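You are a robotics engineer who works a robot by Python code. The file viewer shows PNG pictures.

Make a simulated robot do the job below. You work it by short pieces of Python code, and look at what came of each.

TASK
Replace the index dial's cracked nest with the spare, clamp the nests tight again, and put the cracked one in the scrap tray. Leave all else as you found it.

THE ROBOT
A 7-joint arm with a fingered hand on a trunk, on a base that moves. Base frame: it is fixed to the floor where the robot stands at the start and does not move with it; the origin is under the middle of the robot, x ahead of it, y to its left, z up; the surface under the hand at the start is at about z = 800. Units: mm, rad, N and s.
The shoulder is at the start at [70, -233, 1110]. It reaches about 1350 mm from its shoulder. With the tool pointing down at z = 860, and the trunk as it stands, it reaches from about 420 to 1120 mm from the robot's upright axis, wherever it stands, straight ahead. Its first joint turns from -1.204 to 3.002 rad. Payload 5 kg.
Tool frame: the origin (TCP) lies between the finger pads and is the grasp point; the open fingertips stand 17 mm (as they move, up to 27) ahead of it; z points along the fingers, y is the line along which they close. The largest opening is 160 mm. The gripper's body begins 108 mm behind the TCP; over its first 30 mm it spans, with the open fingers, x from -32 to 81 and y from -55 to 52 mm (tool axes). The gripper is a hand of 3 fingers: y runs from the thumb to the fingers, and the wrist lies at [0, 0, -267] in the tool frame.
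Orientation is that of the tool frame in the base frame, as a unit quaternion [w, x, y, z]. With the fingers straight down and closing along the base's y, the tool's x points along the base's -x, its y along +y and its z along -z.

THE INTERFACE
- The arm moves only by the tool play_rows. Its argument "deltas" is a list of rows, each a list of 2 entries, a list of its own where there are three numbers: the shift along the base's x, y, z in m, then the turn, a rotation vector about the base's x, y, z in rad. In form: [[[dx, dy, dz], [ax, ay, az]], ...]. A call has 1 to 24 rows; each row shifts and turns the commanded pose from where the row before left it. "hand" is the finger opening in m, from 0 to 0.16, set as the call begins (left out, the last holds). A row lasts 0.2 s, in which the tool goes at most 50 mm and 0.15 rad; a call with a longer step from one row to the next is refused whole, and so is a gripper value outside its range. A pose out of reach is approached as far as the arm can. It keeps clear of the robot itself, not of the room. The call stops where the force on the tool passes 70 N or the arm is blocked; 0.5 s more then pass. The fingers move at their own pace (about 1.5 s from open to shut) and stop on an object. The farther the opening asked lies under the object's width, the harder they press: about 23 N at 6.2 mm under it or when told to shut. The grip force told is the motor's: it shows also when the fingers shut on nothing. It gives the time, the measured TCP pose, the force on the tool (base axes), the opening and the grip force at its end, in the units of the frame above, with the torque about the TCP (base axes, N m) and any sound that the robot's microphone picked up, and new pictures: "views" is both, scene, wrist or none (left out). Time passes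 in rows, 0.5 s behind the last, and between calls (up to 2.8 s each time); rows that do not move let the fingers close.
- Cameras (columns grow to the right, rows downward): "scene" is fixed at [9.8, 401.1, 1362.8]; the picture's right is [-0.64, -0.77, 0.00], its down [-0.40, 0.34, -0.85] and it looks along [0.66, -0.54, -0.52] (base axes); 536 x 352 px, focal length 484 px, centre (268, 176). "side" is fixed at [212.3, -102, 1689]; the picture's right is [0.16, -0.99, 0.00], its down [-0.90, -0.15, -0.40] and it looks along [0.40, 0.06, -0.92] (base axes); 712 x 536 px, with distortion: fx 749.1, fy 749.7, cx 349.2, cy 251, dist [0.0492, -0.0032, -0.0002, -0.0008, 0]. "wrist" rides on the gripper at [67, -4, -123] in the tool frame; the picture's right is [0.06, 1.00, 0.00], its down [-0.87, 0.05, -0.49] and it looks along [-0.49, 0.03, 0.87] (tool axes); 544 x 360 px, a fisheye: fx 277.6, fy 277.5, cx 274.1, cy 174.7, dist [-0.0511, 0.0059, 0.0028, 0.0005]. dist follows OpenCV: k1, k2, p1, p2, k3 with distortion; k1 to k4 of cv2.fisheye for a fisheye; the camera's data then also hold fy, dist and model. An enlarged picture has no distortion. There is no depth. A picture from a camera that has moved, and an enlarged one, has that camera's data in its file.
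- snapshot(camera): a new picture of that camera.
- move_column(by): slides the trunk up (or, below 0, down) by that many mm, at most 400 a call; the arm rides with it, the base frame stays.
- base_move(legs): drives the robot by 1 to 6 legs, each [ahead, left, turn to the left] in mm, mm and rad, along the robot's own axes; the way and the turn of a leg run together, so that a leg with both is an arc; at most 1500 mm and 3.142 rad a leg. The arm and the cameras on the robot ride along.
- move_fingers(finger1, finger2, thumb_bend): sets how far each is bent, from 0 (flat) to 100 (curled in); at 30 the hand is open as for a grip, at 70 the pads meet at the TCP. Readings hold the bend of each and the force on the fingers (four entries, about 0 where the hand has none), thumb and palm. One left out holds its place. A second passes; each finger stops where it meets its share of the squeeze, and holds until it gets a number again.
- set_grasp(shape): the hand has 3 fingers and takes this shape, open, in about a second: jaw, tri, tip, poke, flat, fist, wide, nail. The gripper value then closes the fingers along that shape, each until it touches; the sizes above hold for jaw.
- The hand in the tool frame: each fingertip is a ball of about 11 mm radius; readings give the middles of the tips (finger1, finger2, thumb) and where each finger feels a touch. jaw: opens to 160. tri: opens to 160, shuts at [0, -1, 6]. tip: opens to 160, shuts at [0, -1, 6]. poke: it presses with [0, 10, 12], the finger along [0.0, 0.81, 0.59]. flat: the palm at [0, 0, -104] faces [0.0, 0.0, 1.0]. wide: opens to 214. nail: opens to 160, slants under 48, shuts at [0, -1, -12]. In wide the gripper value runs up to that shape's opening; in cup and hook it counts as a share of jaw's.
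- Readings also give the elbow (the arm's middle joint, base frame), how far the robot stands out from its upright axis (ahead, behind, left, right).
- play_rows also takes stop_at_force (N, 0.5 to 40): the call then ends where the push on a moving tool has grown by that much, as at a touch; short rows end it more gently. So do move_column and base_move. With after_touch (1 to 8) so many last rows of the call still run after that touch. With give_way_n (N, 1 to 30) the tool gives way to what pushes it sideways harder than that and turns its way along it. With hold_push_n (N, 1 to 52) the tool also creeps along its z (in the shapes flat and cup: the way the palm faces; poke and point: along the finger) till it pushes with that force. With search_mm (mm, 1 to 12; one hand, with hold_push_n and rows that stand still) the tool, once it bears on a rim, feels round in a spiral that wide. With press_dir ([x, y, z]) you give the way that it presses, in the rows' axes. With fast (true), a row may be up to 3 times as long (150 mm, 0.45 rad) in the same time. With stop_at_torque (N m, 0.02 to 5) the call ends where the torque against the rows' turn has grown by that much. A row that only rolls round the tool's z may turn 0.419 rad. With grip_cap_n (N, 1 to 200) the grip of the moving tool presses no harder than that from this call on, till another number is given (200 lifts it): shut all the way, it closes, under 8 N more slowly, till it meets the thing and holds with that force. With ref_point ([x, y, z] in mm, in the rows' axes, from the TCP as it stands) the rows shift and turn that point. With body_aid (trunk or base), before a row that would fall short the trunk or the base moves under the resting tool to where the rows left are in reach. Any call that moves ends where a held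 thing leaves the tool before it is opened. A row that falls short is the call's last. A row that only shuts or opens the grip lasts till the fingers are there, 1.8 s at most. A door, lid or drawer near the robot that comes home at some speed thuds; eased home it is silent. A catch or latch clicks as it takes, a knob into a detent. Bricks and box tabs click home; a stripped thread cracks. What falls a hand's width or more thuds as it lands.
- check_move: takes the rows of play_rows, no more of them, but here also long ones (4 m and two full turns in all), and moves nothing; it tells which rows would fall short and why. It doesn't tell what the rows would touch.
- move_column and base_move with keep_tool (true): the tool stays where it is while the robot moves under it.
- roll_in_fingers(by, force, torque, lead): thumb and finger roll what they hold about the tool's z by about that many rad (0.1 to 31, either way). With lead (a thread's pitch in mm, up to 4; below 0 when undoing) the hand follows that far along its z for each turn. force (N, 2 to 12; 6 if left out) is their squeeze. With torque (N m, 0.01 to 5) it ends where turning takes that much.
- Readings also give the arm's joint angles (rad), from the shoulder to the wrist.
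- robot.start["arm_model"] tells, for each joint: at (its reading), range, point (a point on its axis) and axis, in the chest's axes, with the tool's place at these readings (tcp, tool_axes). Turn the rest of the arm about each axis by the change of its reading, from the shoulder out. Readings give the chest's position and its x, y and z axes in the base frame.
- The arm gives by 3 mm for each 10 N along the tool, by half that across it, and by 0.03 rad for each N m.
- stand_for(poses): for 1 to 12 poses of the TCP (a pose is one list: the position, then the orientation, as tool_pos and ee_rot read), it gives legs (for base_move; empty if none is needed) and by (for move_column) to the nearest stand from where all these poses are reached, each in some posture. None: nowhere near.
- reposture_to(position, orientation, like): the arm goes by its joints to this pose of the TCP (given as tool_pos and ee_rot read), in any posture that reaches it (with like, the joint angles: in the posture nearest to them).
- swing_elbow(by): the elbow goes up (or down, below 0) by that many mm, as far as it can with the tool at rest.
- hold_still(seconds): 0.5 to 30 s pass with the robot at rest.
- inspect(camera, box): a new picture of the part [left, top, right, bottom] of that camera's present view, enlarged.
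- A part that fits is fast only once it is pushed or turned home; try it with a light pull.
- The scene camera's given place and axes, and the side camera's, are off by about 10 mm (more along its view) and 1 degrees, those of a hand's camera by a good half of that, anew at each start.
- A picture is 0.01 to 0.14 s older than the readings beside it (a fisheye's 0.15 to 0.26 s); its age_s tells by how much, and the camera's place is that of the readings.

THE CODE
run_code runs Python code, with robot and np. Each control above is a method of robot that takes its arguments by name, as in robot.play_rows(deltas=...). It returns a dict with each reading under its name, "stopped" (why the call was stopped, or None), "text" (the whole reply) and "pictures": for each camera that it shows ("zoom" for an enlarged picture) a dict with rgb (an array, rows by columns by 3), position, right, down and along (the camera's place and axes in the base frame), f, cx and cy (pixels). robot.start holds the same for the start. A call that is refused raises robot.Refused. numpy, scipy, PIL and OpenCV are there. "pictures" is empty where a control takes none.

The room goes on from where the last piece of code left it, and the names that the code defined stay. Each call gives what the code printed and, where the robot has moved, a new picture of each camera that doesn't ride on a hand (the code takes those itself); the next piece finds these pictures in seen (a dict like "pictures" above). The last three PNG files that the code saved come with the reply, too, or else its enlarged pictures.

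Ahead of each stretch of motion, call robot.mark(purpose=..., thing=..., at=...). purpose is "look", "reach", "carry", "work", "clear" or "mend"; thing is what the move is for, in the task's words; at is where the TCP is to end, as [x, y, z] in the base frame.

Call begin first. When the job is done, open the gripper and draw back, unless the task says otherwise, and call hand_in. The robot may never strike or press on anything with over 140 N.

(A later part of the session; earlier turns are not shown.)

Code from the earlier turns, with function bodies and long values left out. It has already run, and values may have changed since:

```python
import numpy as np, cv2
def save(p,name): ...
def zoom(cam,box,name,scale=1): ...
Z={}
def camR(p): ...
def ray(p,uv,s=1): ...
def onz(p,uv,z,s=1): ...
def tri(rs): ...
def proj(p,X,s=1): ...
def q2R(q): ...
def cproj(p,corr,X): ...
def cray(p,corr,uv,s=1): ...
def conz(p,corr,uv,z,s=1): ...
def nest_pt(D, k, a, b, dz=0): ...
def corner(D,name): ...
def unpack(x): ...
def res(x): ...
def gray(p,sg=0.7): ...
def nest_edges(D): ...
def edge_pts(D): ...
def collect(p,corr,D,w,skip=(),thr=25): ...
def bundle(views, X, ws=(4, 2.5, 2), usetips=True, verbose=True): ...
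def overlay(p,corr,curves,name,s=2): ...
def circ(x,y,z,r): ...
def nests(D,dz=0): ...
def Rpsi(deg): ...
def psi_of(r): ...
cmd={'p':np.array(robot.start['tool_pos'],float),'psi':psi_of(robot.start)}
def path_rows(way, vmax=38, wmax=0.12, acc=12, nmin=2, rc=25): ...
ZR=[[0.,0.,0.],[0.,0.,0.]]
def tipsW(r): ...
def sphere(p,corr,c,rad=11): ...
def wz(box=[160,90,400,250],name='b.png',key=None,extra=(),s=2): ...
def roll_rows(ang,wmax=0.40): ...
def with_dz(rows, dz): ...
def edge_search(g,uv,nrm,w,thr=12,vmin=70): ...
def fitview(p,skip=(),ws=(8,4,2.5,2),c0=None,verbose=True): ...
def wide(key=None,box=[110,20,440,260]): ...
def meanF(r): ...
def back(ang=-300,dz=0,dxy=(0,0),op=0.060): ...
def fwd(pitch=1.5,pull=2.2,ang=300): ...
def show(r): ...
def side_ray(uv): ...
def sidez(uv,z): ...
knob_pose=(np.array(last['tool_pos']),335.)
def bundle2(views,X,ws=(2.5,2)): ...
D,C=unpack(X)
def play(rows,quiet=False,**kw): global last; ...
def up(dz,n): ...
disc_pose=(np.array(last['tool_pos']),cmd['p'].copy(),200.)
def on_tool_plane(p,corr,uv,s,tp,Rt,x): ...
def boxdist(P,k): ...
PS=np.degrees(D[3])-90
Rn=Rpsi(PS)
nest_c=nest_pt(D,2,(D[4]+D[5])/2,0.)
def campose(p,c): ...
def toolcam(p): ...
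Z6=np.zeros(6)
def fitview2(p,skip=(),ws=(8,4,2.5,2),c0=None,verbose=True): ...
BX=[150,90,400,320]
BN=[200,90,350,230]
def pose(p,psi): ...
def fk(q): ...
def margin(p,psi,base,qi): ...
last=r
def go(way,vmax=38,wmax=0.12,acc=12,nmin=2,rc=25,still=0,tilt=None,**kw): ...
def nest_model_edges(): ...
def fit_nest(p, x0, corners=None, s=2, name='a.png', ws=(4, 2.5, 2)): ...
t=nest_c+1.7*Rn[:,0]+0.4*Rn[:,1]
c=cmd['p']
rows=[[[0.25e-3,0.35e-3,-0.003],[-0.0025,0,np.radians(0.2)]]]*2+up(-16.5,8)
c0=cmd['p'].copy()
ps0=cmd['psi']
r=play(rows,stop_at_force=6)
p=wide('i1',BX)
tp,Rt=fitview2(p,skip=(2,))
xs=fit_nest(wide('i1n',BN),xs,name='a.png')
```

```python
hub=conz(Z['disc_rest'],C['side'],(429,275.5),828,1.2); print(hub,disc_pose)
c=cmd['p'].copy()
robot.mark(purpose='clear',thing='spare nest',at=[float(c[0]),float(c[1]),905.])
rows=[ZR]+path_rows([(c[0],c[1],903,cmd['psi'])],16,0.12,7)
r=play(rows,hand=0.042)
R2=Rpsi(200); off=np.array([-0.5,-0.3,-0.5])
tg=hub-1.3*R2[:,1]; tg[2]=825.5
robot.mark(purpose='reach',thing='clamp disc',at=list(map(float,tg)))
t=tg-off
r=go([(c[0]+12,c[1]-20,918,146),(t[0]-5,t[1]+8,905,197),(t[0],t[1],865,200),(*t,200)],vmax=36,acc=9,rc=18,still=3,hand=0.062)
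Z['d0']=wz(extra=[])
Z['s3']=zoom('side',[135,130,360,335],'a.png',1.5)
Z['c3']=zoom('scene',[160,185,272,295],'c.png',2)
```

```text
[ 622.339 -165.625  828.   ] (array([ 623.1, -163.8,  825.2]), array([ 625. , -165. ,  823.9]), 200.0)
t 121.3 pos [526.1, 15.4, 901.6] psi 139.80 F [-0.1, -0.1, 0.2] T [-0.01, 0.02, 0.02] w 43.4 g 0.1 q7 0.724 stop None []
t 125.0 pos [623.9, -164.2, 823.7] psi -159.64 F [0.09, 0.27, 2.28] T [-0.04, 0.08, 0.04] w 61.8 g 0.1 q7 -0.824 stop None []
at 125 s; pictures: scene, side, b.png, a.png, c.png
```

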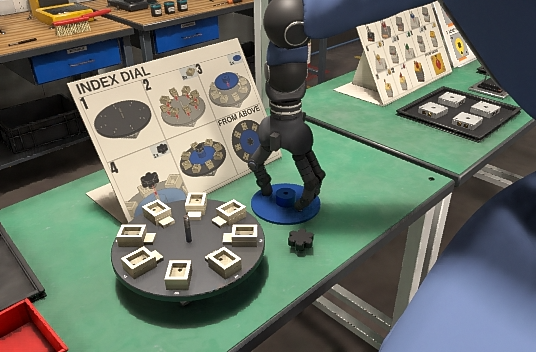

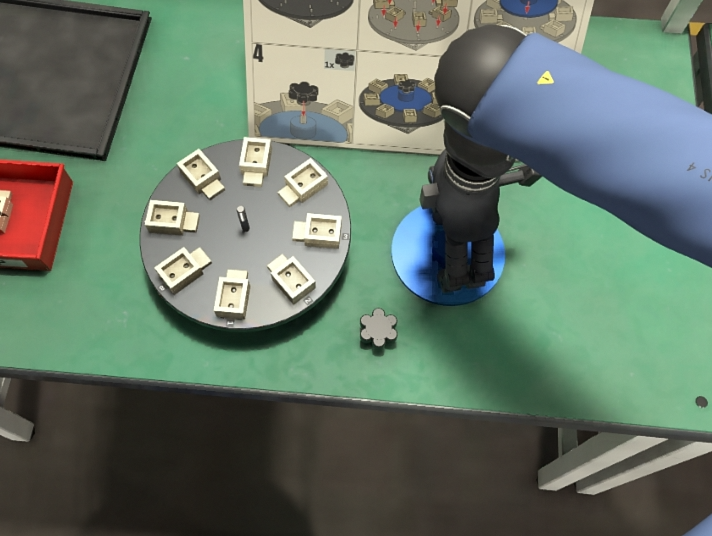

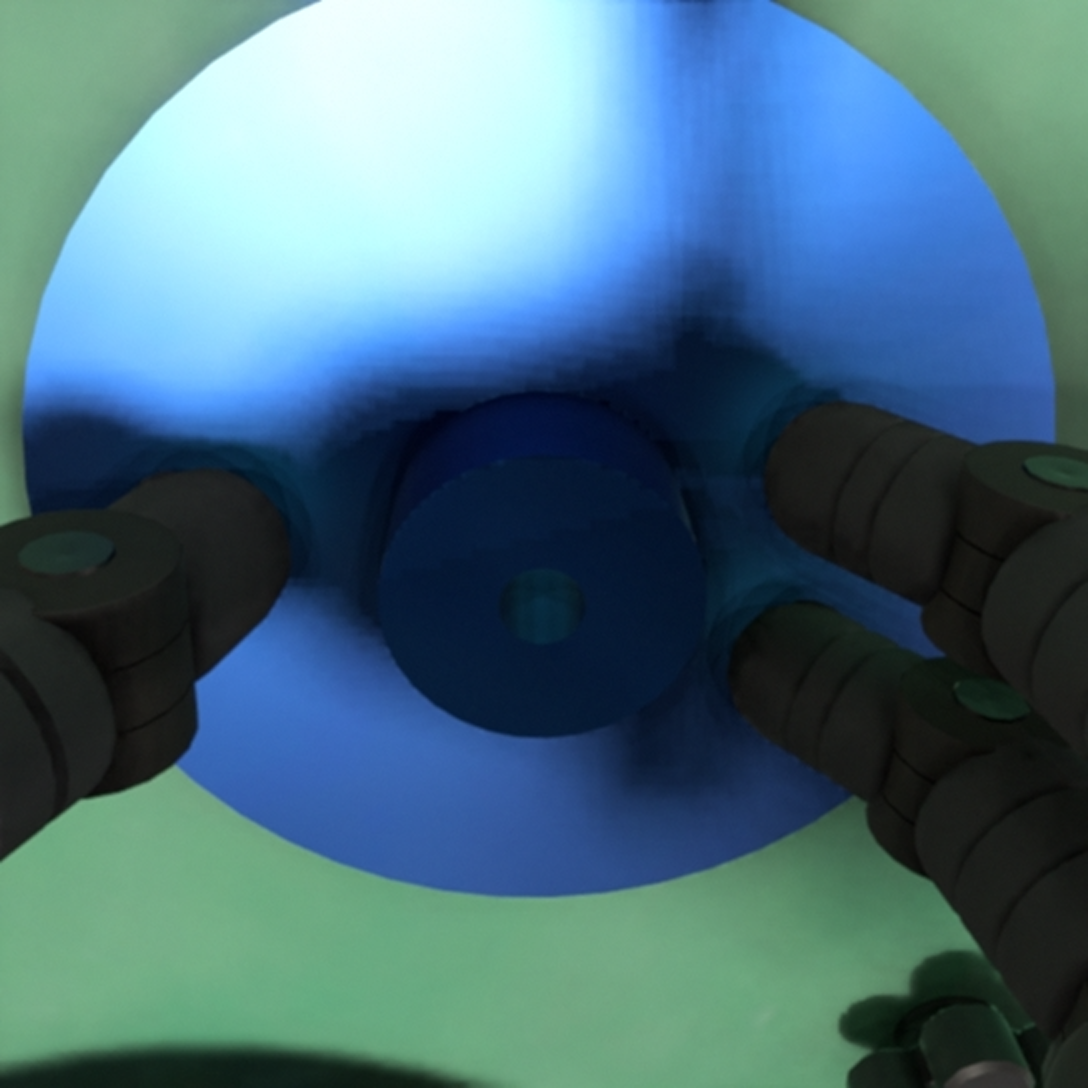

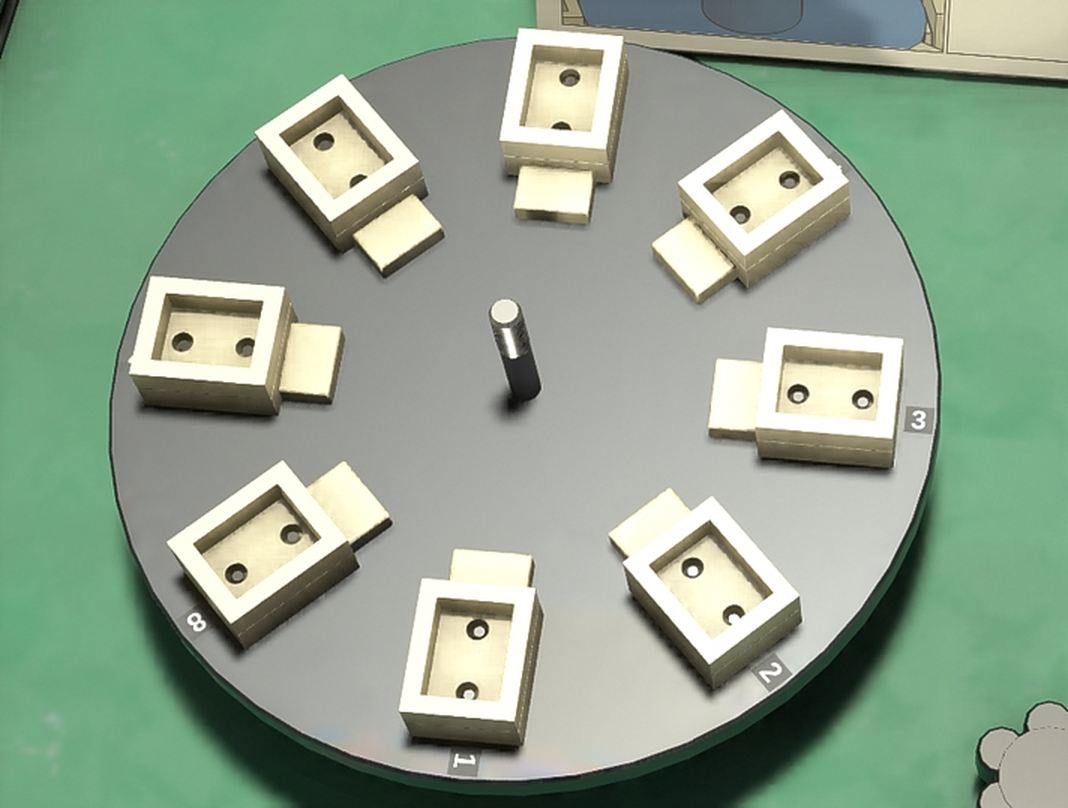

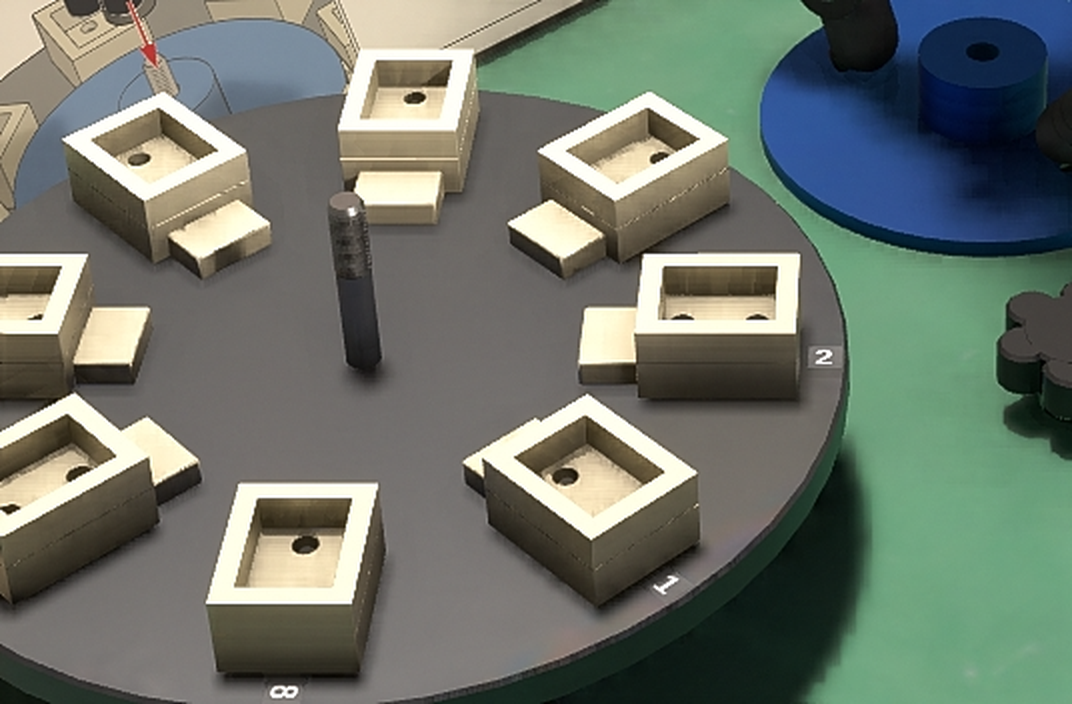

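```python
print(last['finger forces'],last.get('touch'))
d=(1.5*R2[:,1]-0.6*R2[:,0]+np.array([0,0,1.5]))/2000
r=play([[list(map(float,d)),[0,0,0]]]*2+[ZR]*8,hand=0.0,grip_cap_n=200); print(r['finger forces'],r['fingertips'])
Z['d1']=wz(extra=[])
```

```text
[0.8, 2.3, 0.0, 0.1, 0.0, 0.0] [[14.7, 42.2, 19.3], [-13.9, 40.8, 19.2], None]
t 127.1 pos [624.7, -163.2, 825.2] psi -159.64 F [-0.28, -0.13, 0.24] T [-0.04, -0.03, -0.01] w 31.1 g 16.2 q7 -0.82 stop None []
[7.4, 6.2, 0.0, 0.0, 14.3, 0.1] [[15.1, 26.1, 6.6], [-14.9, 23.2, 6.4], [-0.1, -28.7, 3.9]]
at 127 s; pictures: scene, side, b.png
```

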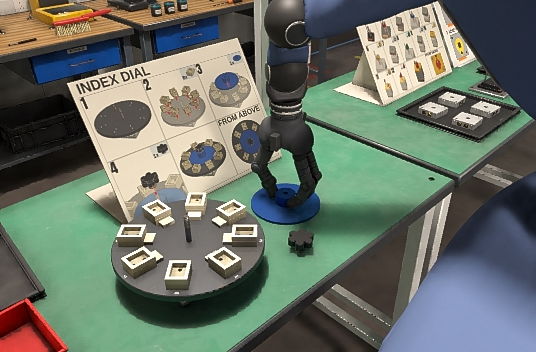

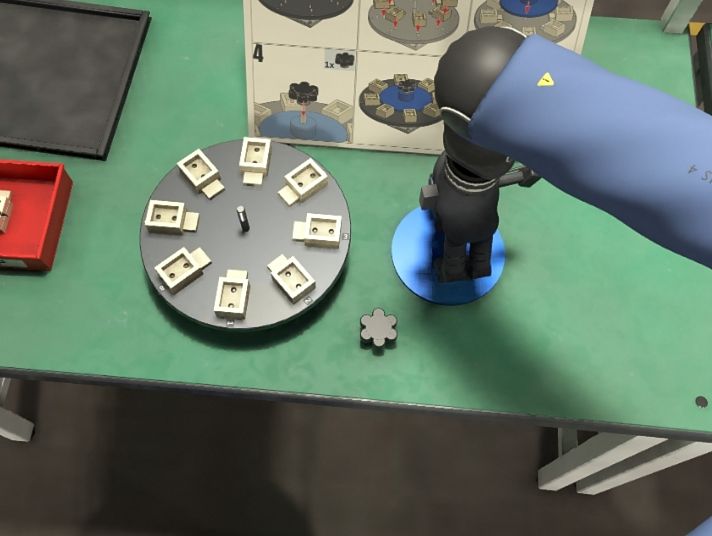

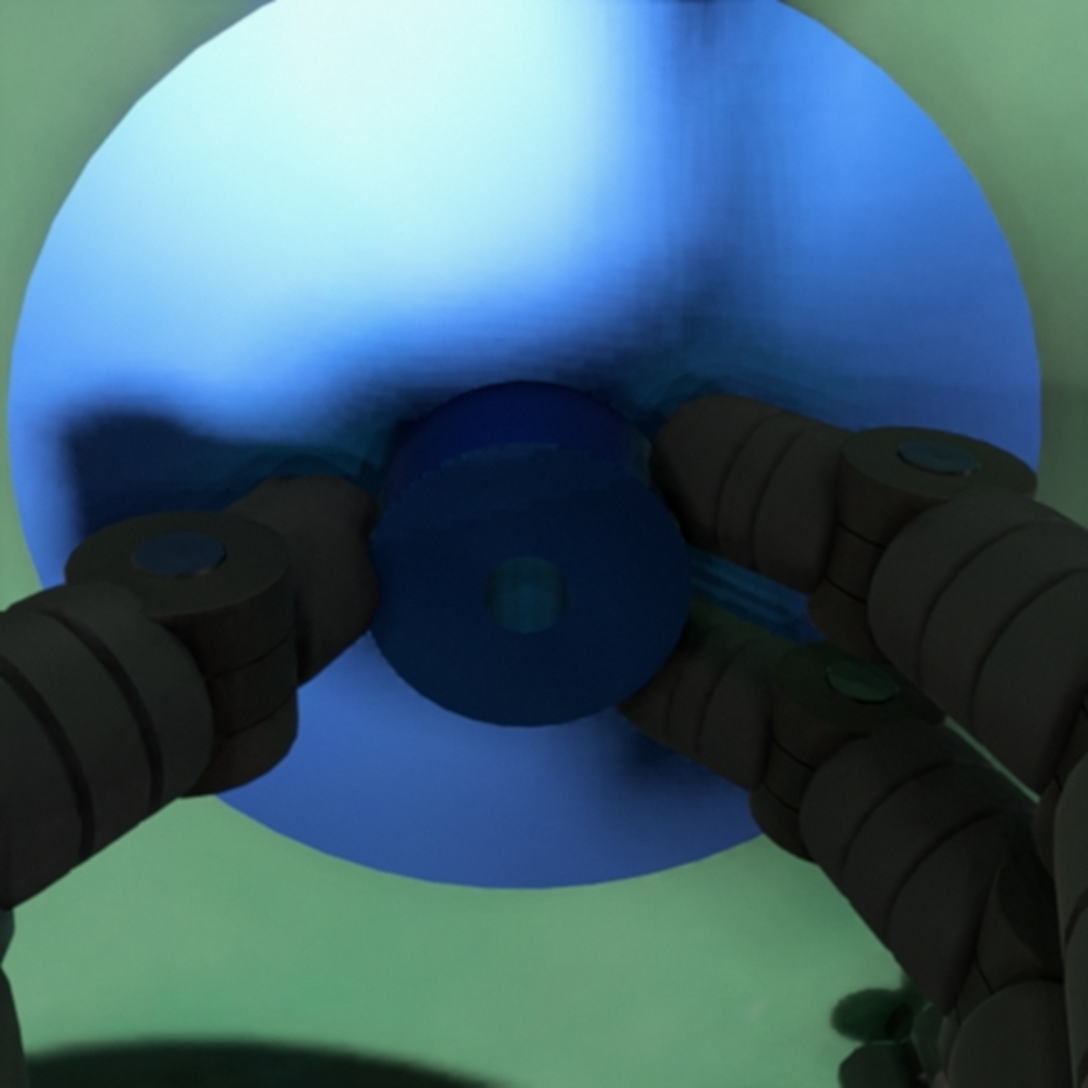

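```python
c=cmd['p'].copy()
robot.mark(purpose='carry',thing='clamp disc',at=[589,89,889])
rows=[ZR,ZR]+path_rows([(c[0],c[1],952,203),(590.5,75,954,243),(589.3,89.3,941,245)],34,0.12,8,2,22)+[ZR]*3
print(len(rows),robot.check_move(deltas=rows)['text'])
assert 'every row' in robot.check_move(deltas=rows)['text']
r=play(rows)
p=wide('d2'); tp,Rt=fitview2(p); overlay(p,p['c'],nests(D),'a.png')
Z['d2z']=wz(extra=[])
Z['d2c']=zoom('scene',[130,160,250,280],'c.png',2)
```

```text
21 every row is in reach
fingertips at the last pose, as now bent (base frame): [[592.0, 60.0, 933.0], [566.0, 75.0, 933.0], [601.0, 115.0, 936.0]]
t 131.4 pos [589.1, 90.7, 939.0] psi -115.07 F [0.09, 0.06, -3.65] T [-0.02, 0.01, 0.02] w 30.6 g 23.2 q7 -1.124 stop None []
true tcp [589.32  89.36 939.91] read [589.1, 90.7, 939.0] psi -115.18 z [ 0.002 -0.    -1.   ] stud top in tool [ 0.04  1.66 32.91] nest2 top in tool [-25.96  94.26  62.45]
at 131 s; pictures: scene, side, a.png, b.png, c.png
```

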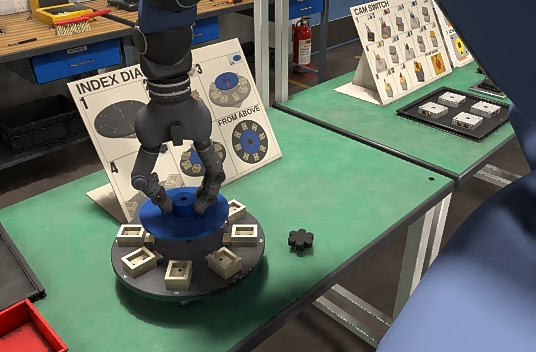

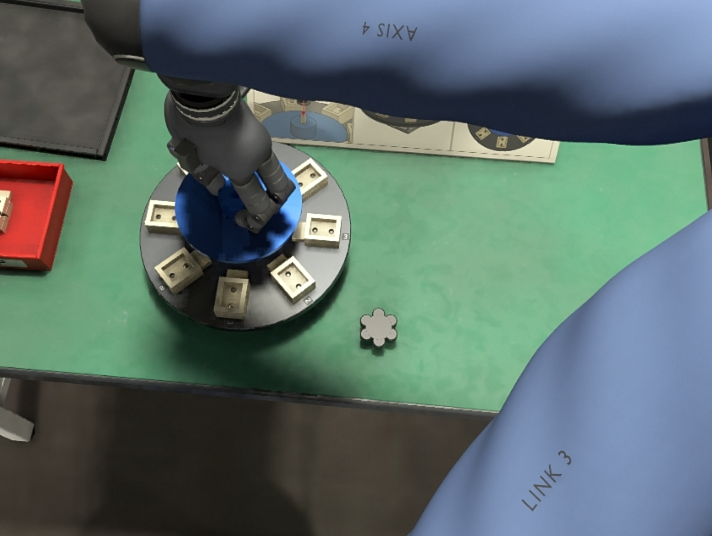

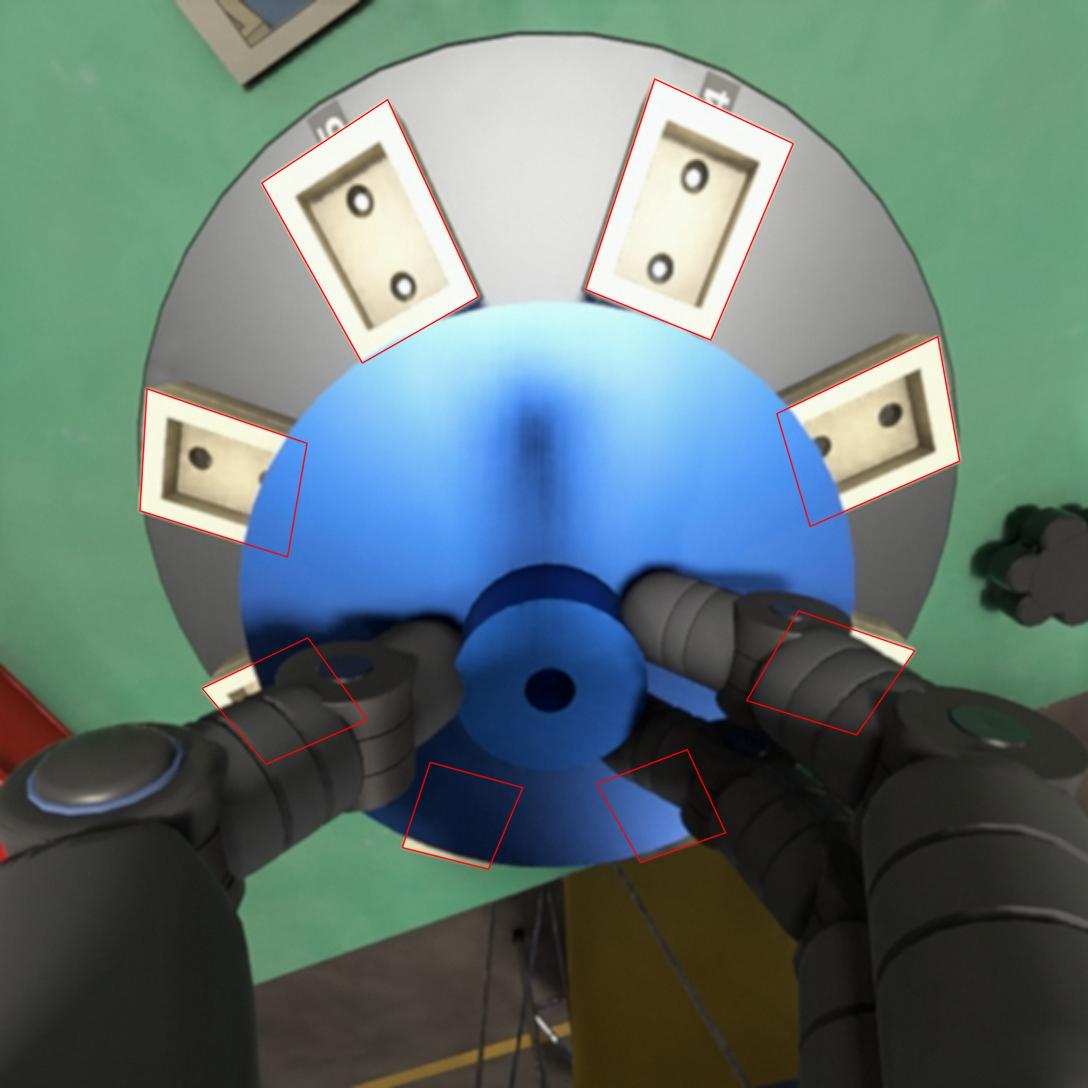

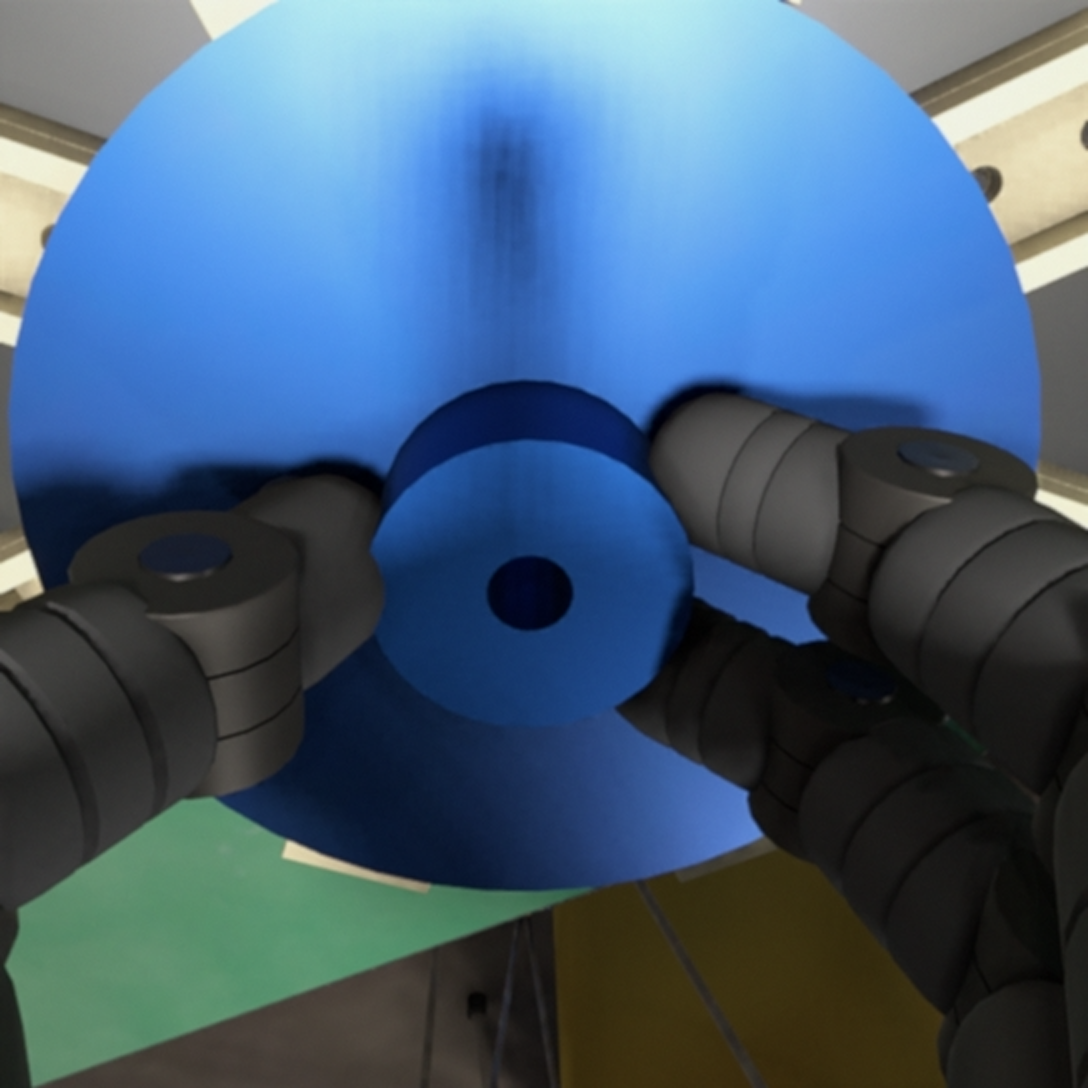

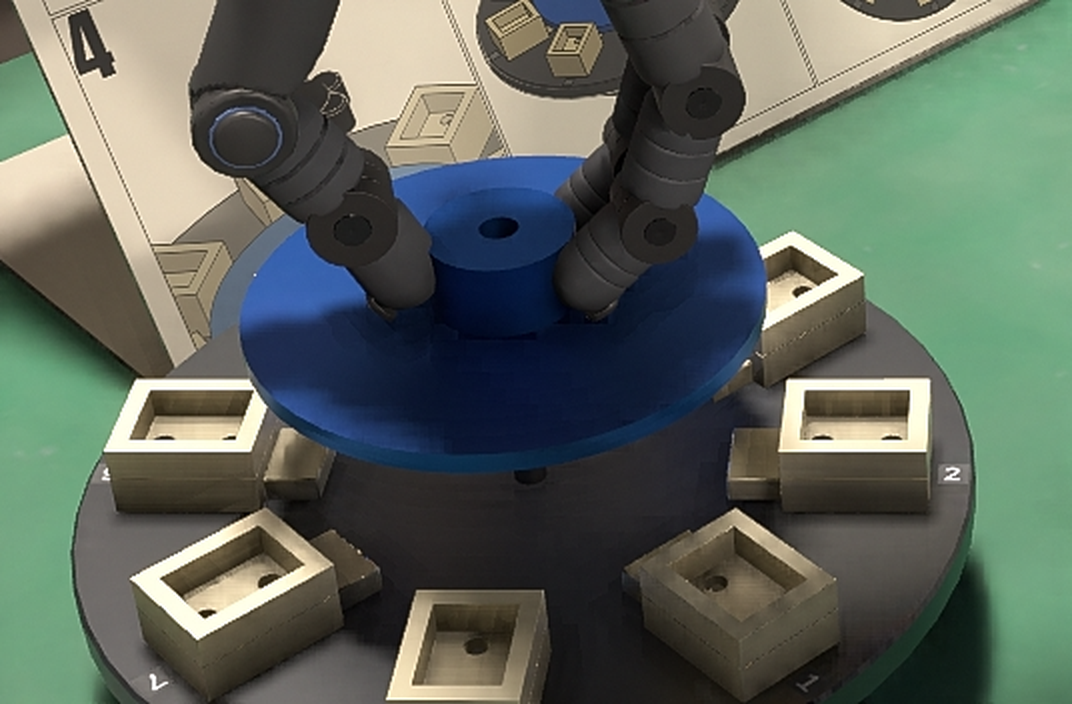

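```python
q=toolcam(Z['d2z'])
hole=conz(q,Z6,(529.5,593),-2.2,2); print('hole',hole)
print('hub base front',conz(q,Z6,(530,380),19.8,2),'hub top front/back',conz(q,Z6,(535,439),-2.2,2),conz(q,Z6,(527,726),-2.2,2))
q0=toolcam(Z['h1z']); print('stud top (earlier)',conz(q0,Z6,(534,667),-17.8,2),'hub base front',conz(q0,Z6,(530,383),19.8,2),'top front',conz(q0,Z6,(535,443),-2.2,2))
w=tp+Rt@np.r_[hole[:2],26]; d=np.r_[D[:2]-w[:2]]; print(w,d)
d=np.clip(d,-1.5,1.5); c0=cmd['p'].copy()
rows=[[[d[0]/2000,d[1]/2000,-0.002],[0,0,0]]]*2+up(-9,3)+up(-30,6)+up(-12,5)
r=play(rows,stop_at_force=8); cmd['p'][:2]=c0[:2]+d; print(cmd)
p=wide('d3'); tp,Rt=fitview2(p)
Z['d3z']=wz(extra=[])
Z['d3c']=zoom('scene',[150,185,230,250],'c.png',2)
```

```text
hole [ 0.949  0.984 -2.2  ]
hub base front [21.624 -0.004 19.8  ] hub top front/back [22.064  0.217 -2.2  ] [-20.068   2.055  -2.2  ]
stud top (earlier) [  0.138   1.324 -17.8  ] hub base front [21.197  0.024 19.8  ] top front [21.555  0.253 -2.2  ]
[589.807  88.067 913.915] [-1.093 -0.223]
t 135.4 pos [588.6, 89.4, 890.3] psi -115.07 F [0.3, 0.8, -1.2] T [-0.05, 0.0, 0.02] w 31.0 g 22.7 q7 -1.105 stop stopped in row 16: the force on the tool changed by as much as was asked; the commanded pose now lies on the row's line, as far along as the tool got []
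{'p': array([588.207,  89.077, 892.305]), 'psi': np.float64(245.0)}
true tcp [588.69  88.24 889.15] read [588.6, 89.4, 890.3] psi -115.17 z [ 0.001 -0.    -1.   ] stud top in tool [  0.21   0.34 -17.85] nest2 top in tool [-25.8   92.93  11.76]
at 135 s; pictures: scene, side, b.png, c.png
```

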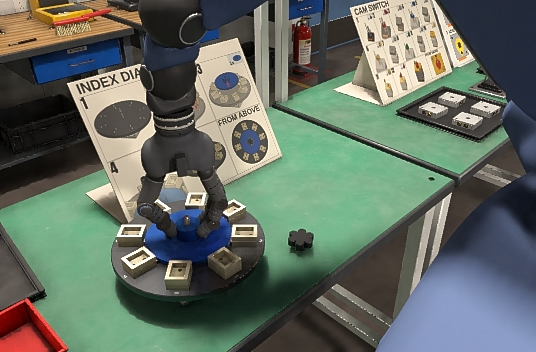

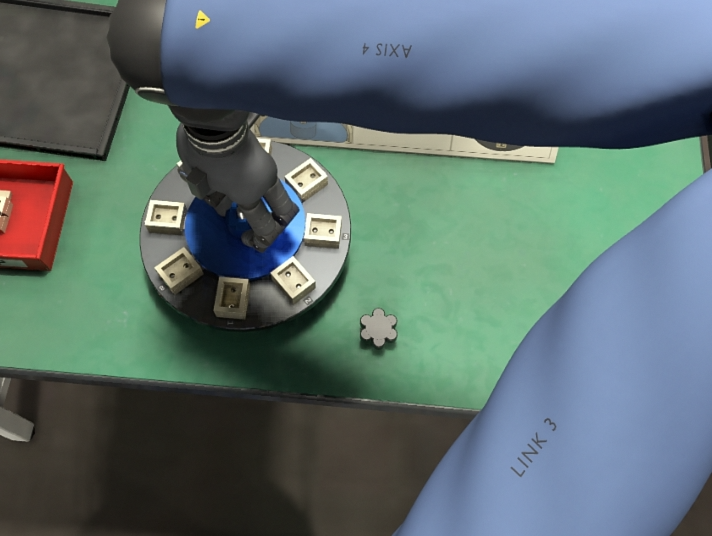

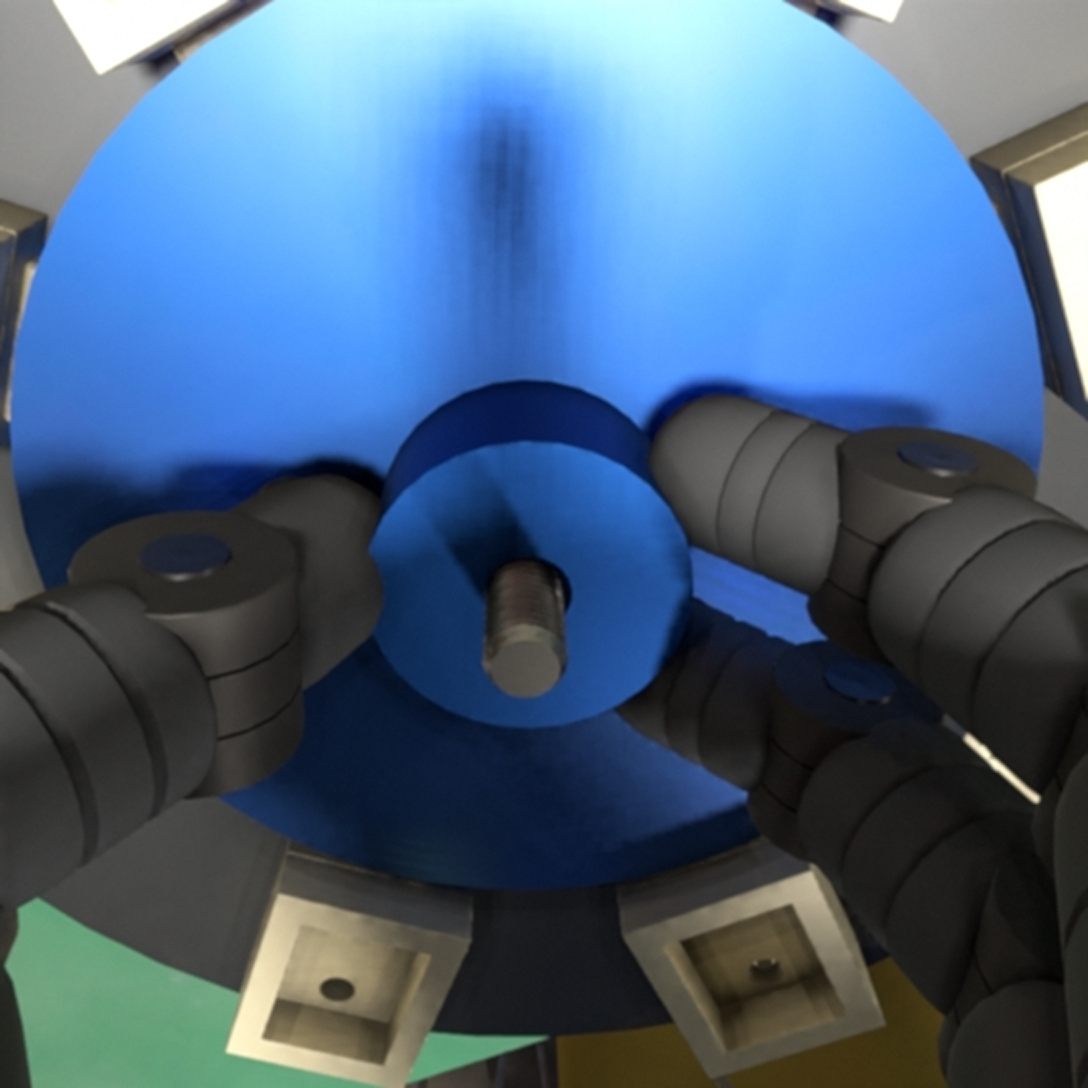

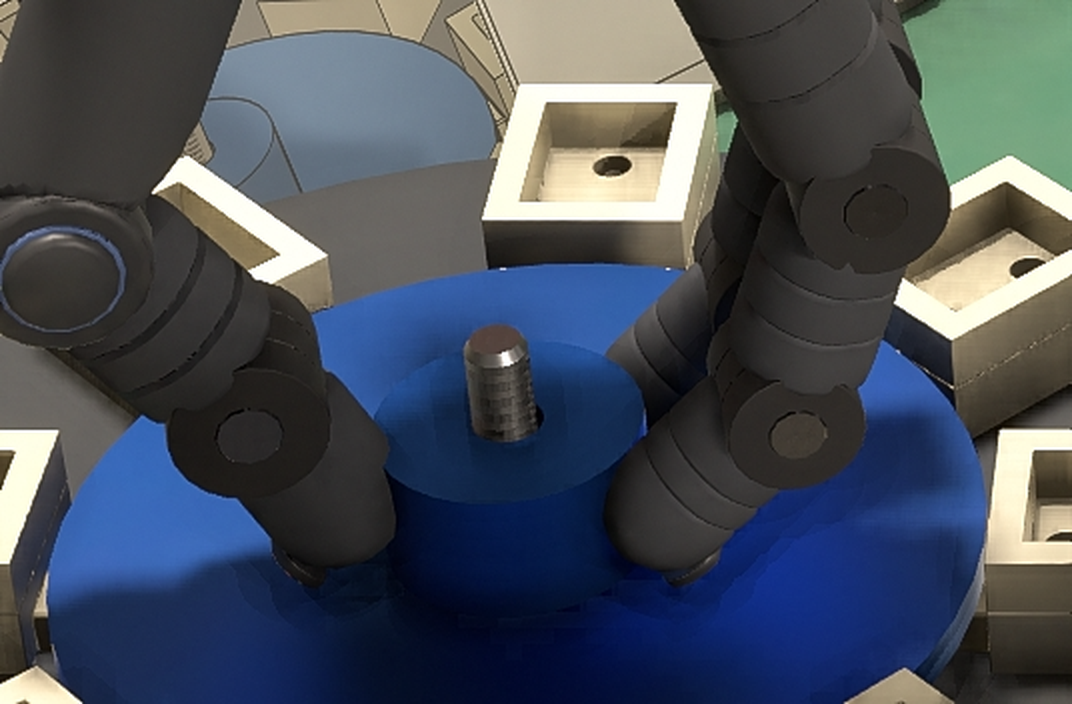

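```python
kc=conz(Z['knobrest'],C['side'],(457.5,298.5),826,1.2); print(kc,knob_pose)
an=[]
for uv in [(456,186),(559,240),(562,356),(459,414),(354,358),(354,240)]:
    v=conz(Z['knobrest'],C['side'],uv,826,1.2)-kc; an.append(np.degrees(np.arctan2(v[1],v[0]))%60)
print(np.round(an,1)); pk=270+np.mean(an)
cmd['p'][2]=890.5; c=cmd['p'].copy()
robot.mark(purpose='clear',thing='clamp disc',at=[float(c[0]),float(c[1]),940.])
r=play([ZR],hand=0.064)
Rk=Rpsi(pk); tg=kc+0.7*Rk[:,1]; tg[2]=825.0
robot.mark(purpose='reach',thing='clamp knob',at=list(map(float,tg)))
t=tg-np.array([0.3,0.3,-1.5])
r=go([(c[0],c[1],948,246),(t[0]+5,t[1]+10,935,pk-2),(t[0],t[1],870,pk),(*t,pk)],vmax=36,acc=9,rc=18,still=3)
print(r['joint angles'],r['finger forces'])
Z['k5']=wz(extra=[])
Z['c4']=zoom('scene',[160,195,220,250],'c.png',2)
```

```text
[499.414 -92.57  826.   ] (array([499. , -94.1, 825.2]), 335.0)
[ 9.2 10.3  9.3  9.2 10.3  8.6]
t 136.8 pos [587.6, 88.1, 888.5] psi -115.07 F [0.38, -0.09, 0.39] T [-0.03, -0.01, 0.03] w 64.7 g 0.0 q7 -1.105 stop None []
t 140.3 pos [499.2, -93.9, 823.7] psi -80.71 F [0.27, -0.02, -0.06] T [0.01, -0.01, 0.03] w 64.5 g 0.1 q7 -1.881 stop None []
[2.258, 0.871, -2.244, 2.403, -1.185, 0.199, -1.881] [0.1, 0.1, 0.0, 0.0, 0.0, 0.0]
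at 140 s; pictures: scene, side, b.png, c.png
```

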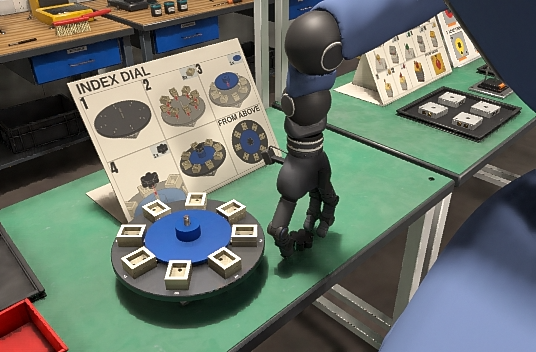

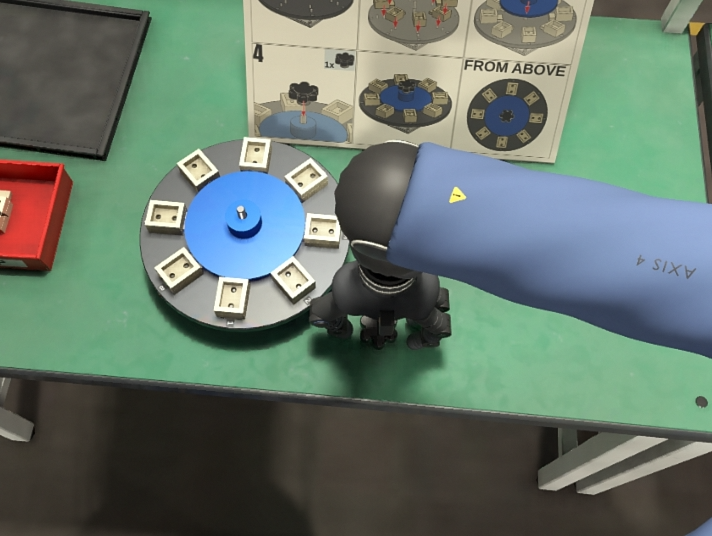

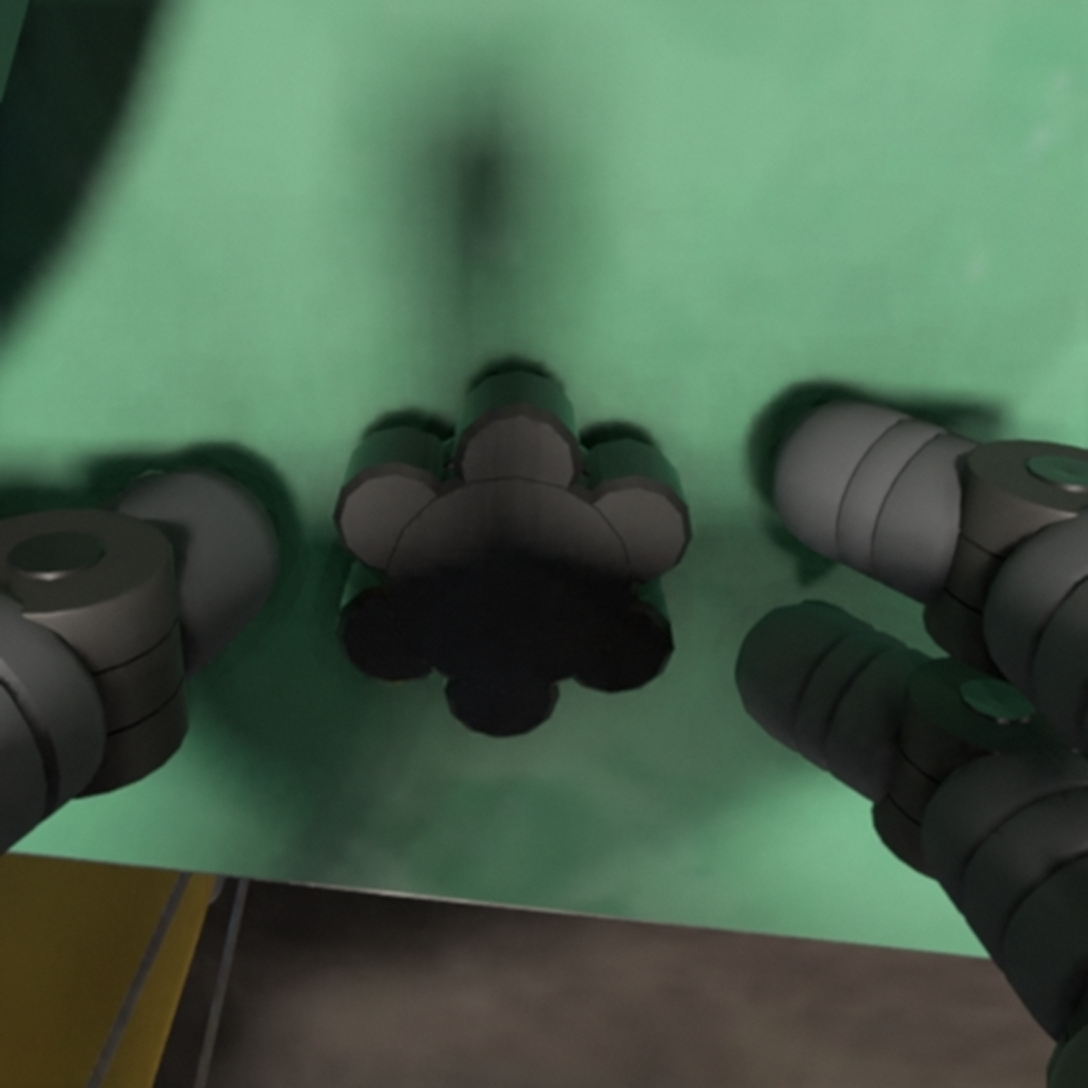

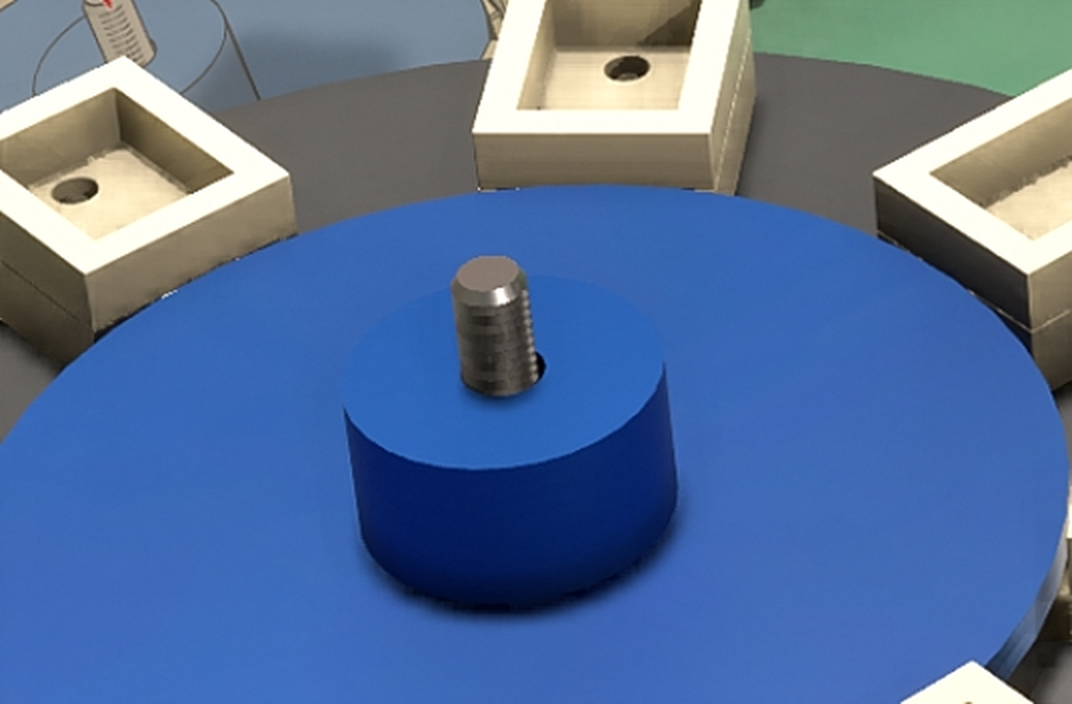

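```python
d=(-1.0*Rk[:,1]+np.array([0,0,0.8]))/2000
r=play([[list(map(float,d)),[0,0,0]]]*2+[ZR]*8,hand=0.0); print(r['finger forces'],r['fingertips'])
Z['k6']=wz(name='a.png',extra=[])
ok=r['width']>33 and r['width']<42 and min(r['finger forces'][0],r['finger forces'][1],r['finger forces'][4])>2
print(ok)
if ok:
    c=cmd['p'].copy()
    robot.mark(purpose='carry',thing='clamp knob',at=[589,88,922])
    r=go([(c[0],c[1],935,pk+8),(585,78,955,337),(589.2,87.8,941,340)],vmax=36,acc=9,rc=20,still=3)
    p=wide('k7'); tp,Rt=fitview2(p)
    Z['k7z']=wz(extra=[])
    Z['k7c']=zoom('scene',[160,180,220,235],'c.png',2); print(cmd,r['joint angles'])
```

```text
t 143.7 pos [499.0, -92.3, 824.2] psi -80.71 F [0.0, 0.06, -0.09] T [0.0, 0.01, -0.01] w 37.9 g 23.3 q7 -1.878 stop None []
[11.0, 9.7, 0.1, 0.1, 20.6, 0.0] [[15.3, 28.5, 6.1], [-14.9, 28.2, 6.5], [-0.4, -29.6, 4.1]]
True
t 147.4 pos [589.3, 87.8, 939.4] psi -19.95 F [0.16, -0.24, -0.78] T [0.01, 0.01, -0.01] w 37.9 g 22.6 q7 -2.78 stop None []
true tcp [589.74  88.3  939.2 ] read [589.3, 87.8, 939.4] psi -20.06 z [-0.002 -0.004 -1.   ] stud top in tool [-0.65 -0.77 32.2 ] nest2 top in tool [-90.42 -34.86  62.25]
{'p': array([589.2,  87.8, 941. ]), 'psi': np.float64(340.0)} [2.314, 0.492, -2.089, 2.138, -1.117, 0.473, -2.78]
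at 147 s; pictures: scene, side, a.png, b.png, c.png
```

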